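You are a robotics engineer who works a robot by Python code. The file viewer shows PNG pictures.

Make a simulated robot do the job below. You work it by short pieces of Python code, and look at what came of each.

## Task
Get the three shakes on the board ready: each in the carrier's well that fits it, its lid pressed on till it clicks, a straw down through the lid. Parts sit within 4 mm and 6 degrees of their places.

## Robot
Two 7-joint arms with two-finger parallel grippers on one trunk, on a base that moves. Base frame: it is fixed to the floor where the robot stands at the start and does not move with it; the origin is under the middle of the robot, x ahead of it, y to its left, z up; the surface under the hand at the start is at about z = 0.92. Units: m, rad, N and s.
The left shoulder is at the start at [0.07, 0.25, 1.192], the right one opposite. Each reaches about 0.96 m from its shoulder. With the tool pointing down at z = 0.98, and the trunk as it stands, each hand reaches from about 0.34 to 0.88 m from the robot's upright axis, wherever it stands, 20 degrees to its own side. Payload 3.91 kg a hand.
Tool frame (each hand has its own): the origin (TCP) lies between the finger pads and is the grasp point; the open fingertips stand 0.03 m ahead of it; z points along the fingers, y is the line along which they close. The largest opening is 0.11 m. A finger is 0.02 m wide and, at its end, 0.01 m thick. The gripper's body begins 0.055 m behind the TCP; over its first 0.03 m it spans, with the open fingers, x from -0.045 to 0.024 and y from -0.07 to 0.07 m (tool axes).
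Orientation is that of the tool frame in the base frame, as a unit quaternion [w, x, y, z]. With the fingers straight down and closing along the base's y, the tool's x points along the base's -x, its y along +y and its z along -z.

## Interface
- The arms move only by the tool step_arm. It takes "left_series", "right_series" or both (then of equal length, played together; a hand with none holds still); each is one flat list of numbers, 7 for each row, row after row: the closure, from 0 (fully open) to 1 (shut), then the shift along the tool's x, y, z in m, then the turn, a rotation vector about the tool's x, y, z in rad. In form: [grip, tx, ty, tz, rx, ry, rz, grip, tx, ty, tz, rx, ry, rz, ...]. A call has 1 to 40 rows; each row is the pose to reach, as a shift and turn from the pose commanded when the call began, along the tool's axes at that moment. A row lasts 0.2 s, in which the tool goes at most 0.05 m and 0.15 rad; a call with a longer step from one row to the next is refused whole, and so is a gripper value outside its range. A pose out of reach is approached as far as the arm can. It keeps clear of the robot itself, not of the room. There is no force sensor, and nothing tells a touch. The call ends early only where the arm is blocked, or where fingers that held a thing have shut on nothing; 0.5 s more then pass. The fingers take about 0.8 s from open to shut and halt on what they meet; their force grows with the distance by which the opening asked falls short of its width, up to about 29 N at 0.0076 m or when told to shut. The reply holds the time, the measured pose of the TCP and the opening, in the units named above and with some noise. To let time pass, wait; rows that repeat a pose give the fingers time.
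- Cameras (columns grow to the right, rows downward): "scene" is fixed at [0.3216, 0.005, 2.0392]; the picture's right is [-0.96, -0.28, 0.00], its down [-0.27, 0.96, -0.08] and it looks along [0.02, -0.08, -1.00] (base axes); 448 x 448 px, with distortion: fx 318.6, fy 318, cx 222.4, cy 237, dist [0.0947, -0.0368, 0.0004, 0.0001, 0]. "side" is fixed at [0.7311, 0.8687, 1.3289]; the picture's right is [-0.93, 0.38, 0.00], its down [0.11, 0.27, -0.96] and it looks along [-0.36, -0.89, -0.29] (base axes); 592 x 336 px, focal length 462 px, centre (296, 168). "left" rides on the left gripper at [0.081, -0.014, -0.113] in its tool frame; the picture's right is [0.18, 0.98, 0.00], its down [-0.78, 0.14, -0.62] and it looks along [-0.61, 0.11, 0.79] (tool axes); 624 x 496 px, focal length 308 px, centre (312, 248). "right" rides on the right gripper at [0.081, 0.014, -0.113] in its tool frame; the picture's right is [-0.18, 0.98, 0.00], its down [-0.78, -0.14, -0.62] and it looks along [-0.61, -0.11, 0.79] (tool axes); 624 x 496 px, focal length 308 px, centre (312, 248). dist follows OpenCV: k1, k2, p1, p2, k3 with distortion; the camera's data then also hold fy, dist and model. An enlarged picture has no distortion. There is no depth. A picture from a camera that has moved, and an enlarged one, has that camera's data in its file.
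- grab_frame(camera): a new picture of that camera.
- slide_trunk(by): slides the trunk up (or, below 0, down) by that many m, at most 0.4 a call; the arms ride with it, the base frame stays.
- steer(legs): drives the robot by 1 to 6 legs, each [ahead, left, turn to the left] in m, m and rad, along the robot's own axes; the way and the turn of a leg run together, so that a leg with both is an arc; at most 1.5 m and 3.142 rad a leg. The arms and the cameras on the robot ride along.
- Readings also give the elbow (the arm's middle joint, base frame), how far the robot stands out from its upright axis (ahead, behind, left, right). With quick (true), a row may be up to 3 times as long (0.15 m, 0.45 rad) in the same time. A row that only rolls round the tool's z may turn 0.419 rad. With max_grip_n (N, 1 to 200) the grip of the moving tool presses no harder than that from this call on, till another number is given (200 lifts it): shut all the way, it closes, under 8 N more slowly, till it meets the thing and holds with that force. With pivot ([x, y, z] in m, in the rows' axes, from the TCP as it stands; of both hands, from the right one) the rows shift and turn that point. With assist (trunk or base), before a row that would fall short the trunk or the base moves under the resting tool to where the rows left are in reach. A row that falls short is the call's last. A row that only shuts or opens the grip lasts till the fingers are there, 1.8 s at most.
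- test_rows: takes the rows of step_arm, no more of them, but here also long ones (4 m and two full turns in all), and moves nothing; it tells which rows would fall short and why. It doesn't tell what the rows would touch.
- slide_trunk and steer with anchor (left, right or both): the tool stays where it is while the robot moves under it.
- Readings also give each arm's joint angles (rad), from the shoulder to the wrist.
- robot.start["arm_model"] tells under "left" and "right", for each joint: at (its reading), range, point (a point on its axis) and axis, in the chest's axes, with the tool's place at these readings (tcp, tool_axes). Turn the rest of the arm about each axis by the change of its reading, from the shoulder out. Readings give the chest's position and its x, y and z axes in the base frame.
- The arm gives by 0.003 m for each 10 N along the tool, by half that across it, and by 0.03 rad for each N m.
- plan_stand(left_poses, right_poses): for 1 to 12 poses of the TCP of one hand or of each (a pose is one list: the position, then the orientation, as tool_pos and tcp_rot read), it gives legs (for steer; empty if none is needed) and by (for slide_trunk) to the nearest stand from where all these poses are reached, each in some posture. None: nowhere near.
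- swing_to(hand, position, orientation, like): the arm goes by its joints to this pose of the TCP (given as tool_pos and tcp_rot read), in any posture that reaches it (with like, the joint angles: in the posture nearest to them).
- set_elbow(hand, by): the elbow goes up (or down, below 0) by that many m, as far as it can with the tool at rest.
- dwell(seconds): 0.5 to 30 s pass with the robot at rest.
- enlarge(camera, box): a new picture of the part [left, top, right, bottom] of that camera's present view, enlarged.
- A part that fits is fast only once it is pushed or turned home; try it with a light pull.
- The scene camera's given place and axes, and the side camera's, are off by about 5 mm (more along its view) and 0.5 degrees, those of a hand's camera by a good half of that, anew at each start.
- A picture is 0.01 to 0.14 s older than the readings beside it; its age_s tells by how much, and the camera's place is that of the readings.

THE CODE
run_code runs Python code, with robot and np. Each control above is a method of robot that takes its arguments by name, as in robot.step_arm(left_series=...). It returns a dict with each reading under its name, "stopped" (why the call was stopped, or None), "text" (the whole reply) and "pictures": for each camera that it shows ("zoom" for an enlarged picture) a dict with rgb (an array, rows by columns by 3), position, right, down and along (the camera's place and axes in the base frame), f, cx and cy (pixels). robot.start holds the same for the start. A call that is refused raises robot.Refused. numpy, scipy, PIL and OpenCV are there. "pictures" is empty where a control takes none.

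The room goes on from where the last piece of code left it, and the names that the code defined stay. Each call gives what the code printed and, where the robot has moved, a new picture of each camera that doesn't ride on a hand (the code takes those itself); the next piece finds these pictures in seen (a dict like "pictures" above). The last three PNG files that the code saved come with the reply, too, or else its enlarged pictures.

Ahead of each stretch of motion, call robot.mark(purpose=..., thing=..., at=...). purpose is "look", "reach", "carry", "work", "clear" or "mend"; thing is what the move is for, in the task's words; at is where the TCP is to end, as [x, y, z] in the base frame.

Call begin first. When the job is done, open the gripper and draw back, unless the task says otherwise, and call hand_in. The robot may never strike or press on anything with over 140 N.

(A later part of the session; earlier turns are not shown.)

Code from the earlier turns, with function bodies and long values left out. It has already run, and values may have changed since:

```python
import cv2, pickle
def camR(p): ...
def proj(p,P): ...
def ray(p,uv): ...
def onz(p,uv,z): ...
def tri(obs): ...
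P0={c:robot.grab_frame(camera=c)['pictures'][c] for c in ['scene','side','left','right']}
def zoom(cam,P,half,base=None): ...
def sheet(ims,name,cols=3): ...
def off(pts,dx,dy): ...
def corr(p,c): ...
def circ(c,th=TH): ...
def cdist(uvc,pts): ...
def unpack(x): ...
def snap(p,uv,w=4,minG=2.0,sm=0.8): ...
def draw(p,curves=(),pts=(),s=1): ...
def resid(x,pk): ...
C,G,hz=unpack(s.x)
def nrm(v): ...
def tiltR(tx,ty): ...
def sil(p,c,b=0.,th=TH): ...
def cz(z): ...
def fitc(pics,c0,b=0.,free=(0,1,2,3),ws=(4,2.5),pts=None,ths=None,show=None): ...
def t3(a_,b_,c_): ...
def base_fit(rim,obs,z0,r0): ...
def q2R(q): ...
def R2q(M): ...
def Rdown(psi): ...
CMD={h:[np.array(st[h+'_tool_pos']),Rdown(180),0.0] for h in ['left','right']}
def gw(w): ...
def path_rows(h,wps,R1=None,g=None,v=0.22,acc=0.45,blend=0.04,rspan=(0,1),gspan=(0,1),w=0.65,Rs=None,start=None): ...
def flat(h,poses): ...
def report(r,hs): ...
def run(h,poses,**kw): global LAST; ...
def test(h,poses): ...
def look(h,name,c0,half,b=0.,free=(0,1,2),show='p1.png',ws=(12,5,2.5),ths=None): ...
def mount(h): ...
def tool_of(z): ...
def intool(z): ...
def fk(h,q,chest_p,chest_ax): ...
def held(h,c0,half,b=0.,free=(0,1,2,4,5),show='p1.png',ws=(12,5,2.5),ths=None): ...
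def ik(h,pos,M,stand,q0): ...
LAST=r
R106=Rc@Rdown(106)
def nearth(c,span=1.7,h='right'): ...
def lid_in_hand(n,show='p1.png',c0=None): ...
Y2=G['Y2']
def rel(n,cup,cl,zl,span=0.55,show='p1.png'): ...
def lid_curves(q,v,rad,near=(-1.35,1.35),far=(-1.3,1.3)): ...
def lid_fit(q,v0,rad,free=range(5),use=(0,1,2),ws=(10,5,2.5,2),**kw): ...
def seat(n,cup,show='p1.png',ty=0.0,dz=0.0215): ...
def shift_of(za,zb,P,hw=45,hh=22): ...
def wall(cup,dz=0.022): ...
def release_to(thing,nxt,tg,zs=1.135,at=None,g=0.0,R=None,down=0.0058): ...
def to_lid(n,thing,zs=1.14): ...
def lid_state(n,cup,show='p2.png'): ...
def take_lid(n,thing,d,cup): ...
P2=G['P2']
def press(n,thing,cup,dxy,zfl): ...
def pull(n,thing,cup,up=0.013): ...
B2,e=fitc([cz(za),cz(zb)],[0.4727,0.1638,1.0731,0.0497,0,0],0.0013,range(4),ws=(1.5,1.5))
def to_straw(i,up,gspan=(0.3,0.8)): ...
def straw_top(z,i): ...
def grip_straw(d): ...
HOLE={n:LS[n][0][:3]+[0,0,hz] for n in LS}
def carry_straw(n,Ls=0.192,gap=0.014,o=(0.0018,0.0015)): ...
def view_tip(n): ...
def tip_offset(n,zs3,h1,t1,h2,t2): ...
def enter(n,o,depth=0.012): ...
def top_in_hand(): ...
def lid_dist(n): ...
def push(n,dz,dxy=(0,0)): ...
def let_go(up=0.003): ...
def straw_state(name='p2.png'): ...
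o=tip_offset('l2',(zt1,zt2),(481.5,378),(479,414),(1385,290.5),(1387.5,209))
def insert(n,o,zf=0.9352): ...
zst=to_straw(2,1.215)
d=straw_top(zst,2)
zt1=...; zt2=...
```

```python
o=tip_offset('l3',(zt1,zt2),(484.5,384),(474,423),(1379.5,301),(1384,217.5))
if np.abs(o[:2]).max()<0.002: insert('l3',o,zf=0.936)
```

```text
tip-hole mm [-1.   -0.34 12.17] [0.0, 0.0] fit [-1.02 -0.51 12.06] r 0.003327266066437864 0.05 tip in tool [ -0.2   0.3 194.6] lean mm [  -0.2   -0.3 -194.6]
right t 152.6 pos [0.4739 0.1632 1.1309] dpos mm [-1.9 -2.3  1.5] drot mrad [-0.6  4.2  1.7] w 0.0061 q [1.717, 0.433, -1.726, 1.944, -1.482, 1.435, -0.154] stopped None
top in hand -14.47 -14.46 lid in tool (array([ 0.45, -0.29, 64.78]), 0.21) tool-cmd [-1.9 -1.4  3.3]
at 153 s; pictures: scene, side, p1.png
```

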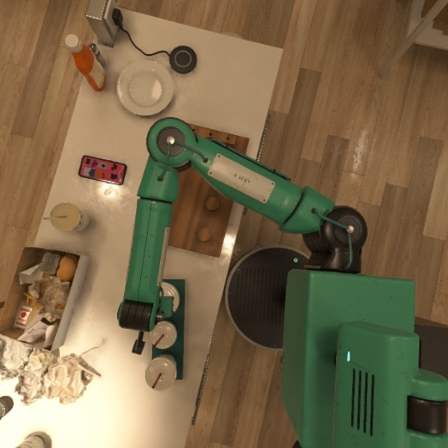

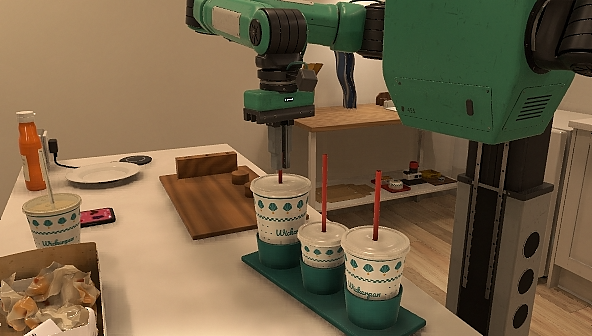

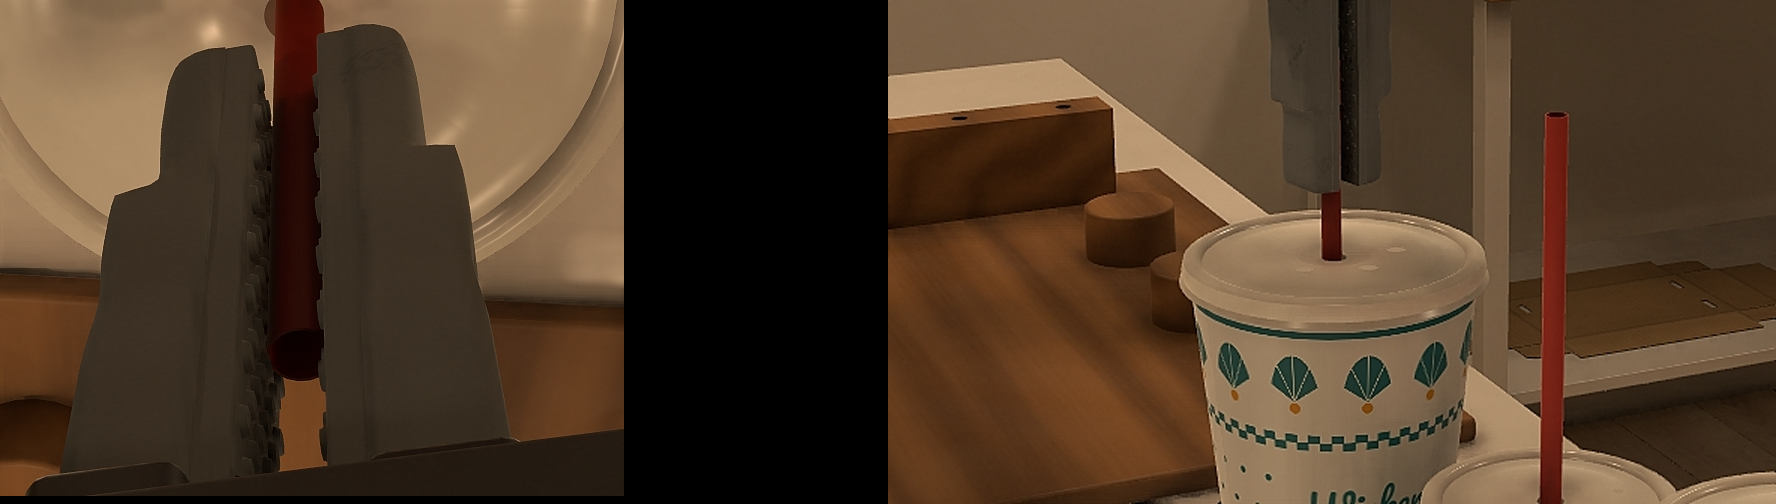

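```python
p0=CMD['right'][0]+[0,0,0.002]; tg=np.array([0.46,-0.10,1.25])
robot.mark(purpose='clear',thing='straw',at=[float(v) for v in tg])
s0=(p0,R106,gw(0.032))
run('right',[(p0,R106,gw(0.012)),s0]+path_rows('right',[p0+[0,0,0.1],tg],g=0.0,gspan=(0,0.4),blend=0.04,acc=0.3,start=s0))
for n,cup,wk in(('l1',Y2,'w3'),('l2',P2,'w2'),('l3',B2,'w1')):
    v2,_=lid_state(n,cup,show=None)
    zb=zoom('scene',HOLE[n],0.09); v,e,_=lid_fit(cz(zb),v2,G[n][3],free=(0,1),use=(0,1),ws=(3,2)); print('  scene: lid',v,e,'off well mm',np.round((v[:2]-G[wk][:2])*1e3,1))
zz=straw_state('p1.png')
a_=robot.grab_frame(camera='scene')['pictures']['scene']['rgb']
sheet([cv2.resize(i,None,fx=2,fy=2,interpolation=cv2.INTER_CUBIC) for i in (P0['scene']['rgb'],a_)],'p2.png',2)
```

```text
right t 156.5 pos [ 0.4579 -0.1011  1.2513] dpos mm [-2.1 -1.1  1.3] drot mrad [-1.4 -0.2  1.7] w 0.1102 q [1.918, 1.162, -1.583, 2.251, -1.274, 1.721, -0.541] stopped None
l1 side: lid [0.4136 0.3724 1.0425 0.0001 0.0032] 0.04 flange-rim mm -4.6
  scene: lid [0.4133 0.3724 1.0425 0.0001 0.0032] 0.28 off well mm [-0.7 -0.3]
l2 side: lid [ 0.4425  0.2713  1.0178  0.001  -0.0003] 0.24 flange-rim mm -5.0
  scene: lid [ 0.4424  0.2712  1.0178  0.001  -0.0003] 0.23 off well mm [-0.5 -0.1]
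l3 side: lid [ 0.4727  0.1635  1.0678 -0.0021  0.0039] 0.21 flange-rim mm -5.5
  scene: lid [ 0.4725  0.1637  1.0678 -0.0021  0.0039] 0.24 off well mm [-1.  -0.2]
at 157 s; pictures: scene, side, p1.png, p2.png
```

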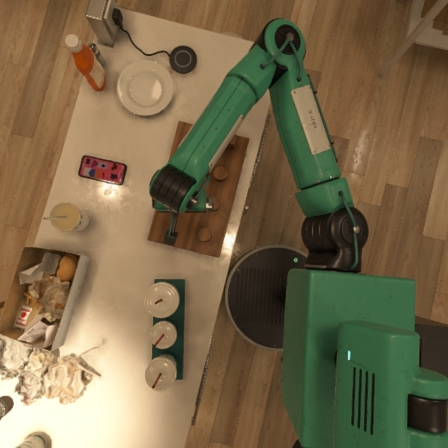

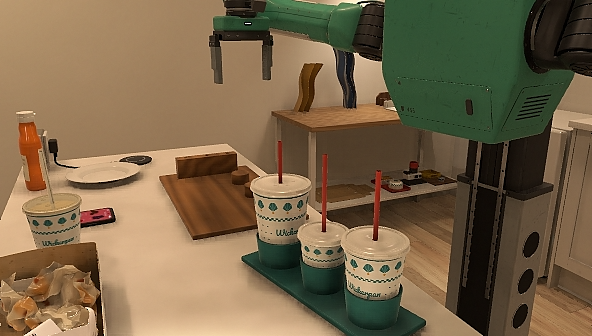

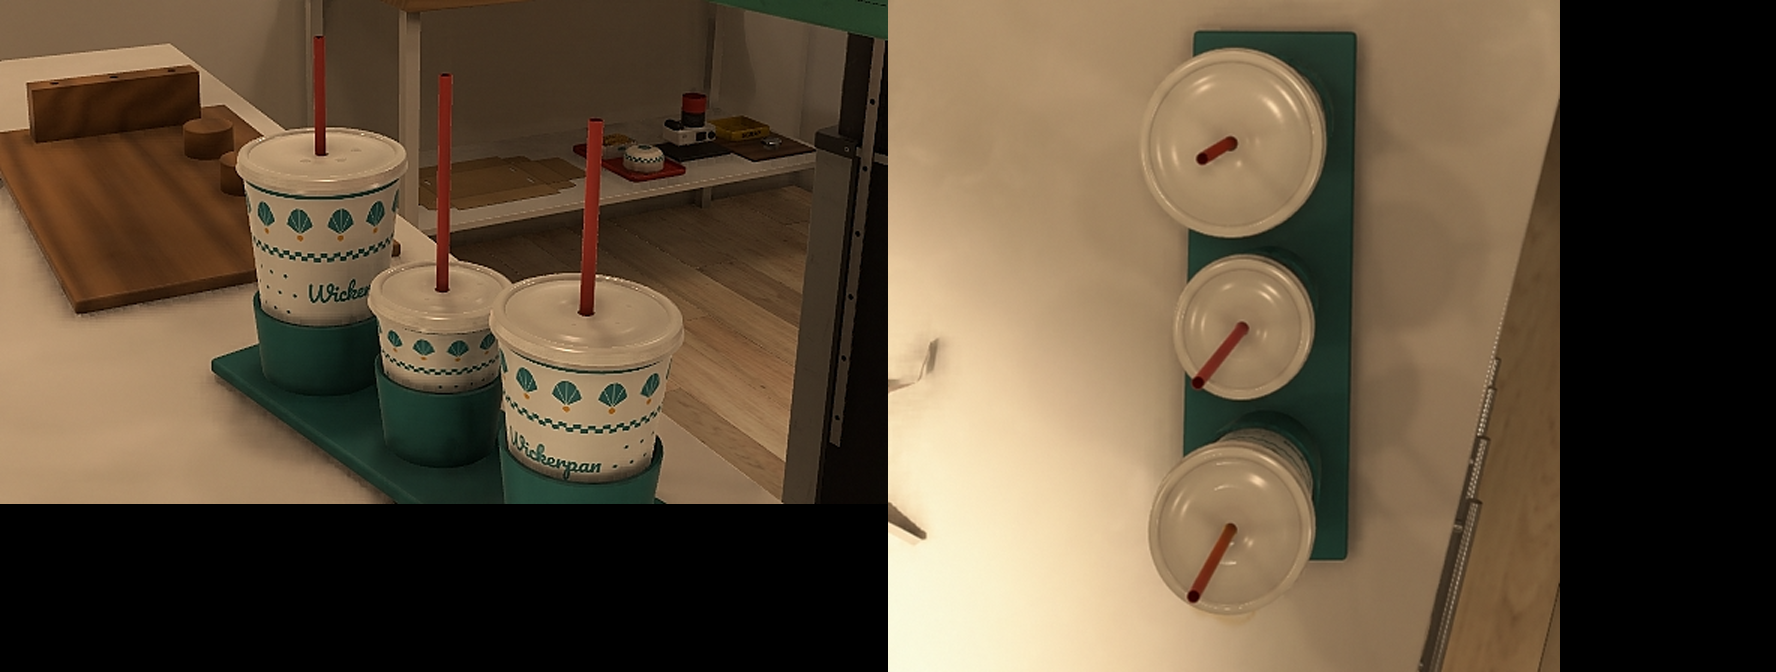

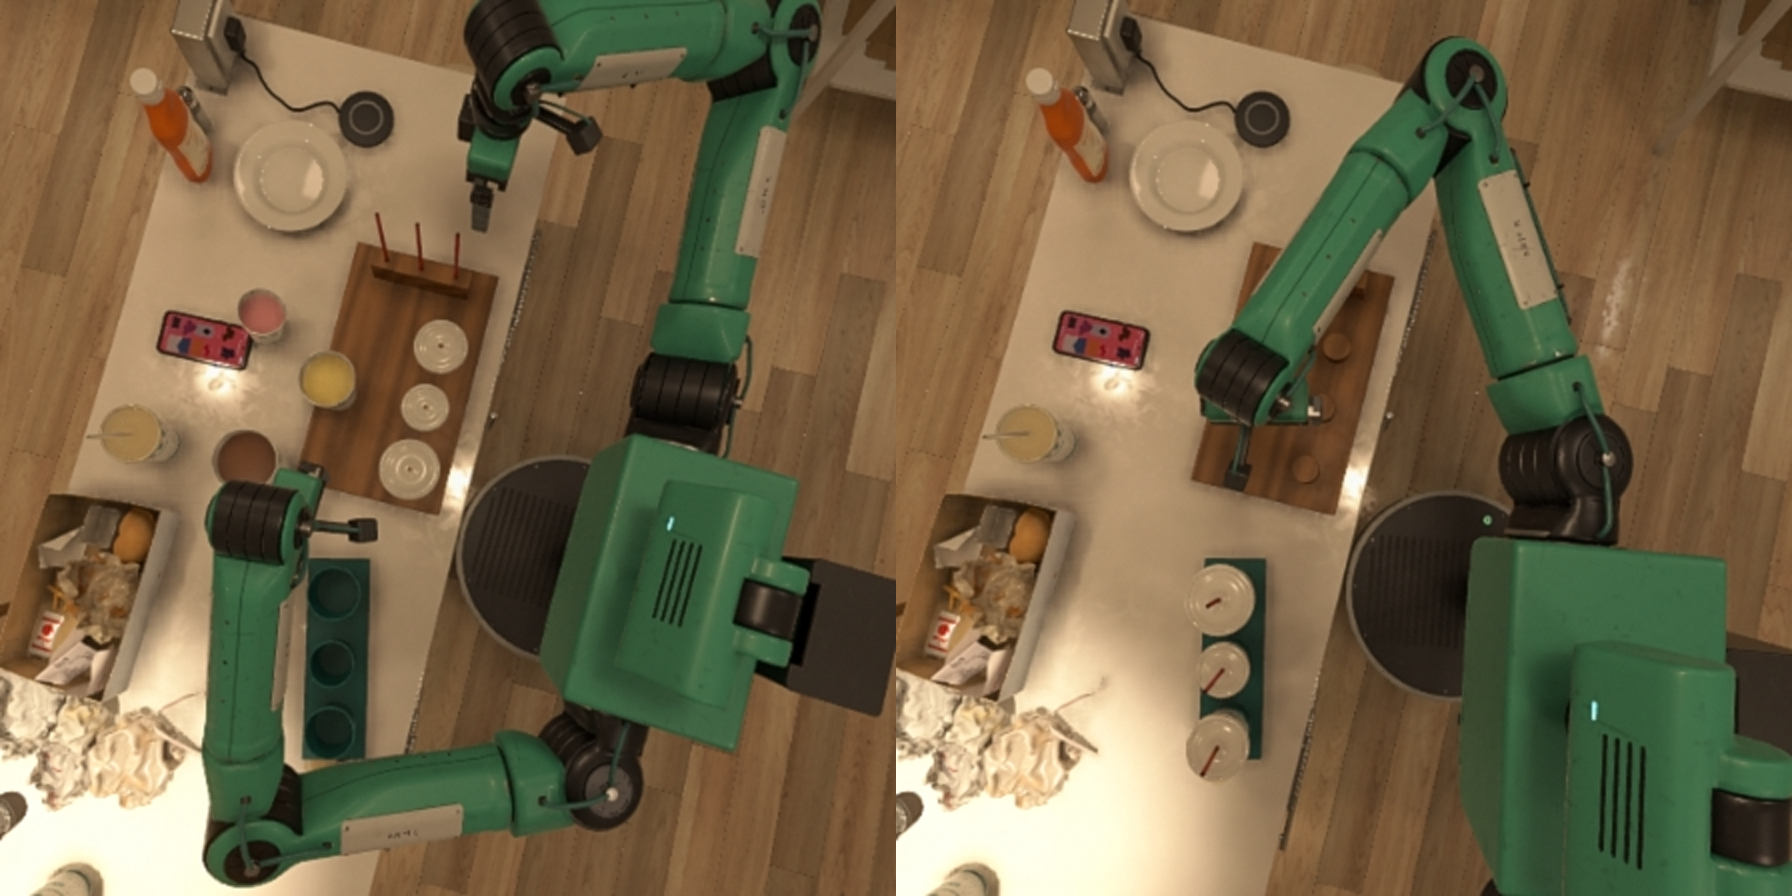

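```python
for n,a1,a2 in(('l1',(596.5,121),(1193,597)),('l2',(445.5,75),(1197.5,383.5)),('l3',(319.5,38),(1202,159))):
    T,e=tri([(cz(zz[0]),np.array(a1)/1.5),(cz(zz[1]),(np.array(a2)-[888,0])/1.5)]); d=T-HOLE[n]
    print(n,T,e,'lean deg',round(np.degrees(np.hypot(*d[:2])/d[2]),2))
```

```text
l1 [0.413  0.3728 1.1465] [0.0001, 0.0001] lean deg 0.42
l2 [0.4421 0.2716 1.1472] [0.0002, 0.0002] lean deg 0.22
l3 [0.4733 0.1636 1.1469] [0.0002, 0.0002] lean deg 0.51
at 157 s; pictures: none, as the robot has not moved
```

Request:
hand_in()

```text
Handed in.
```

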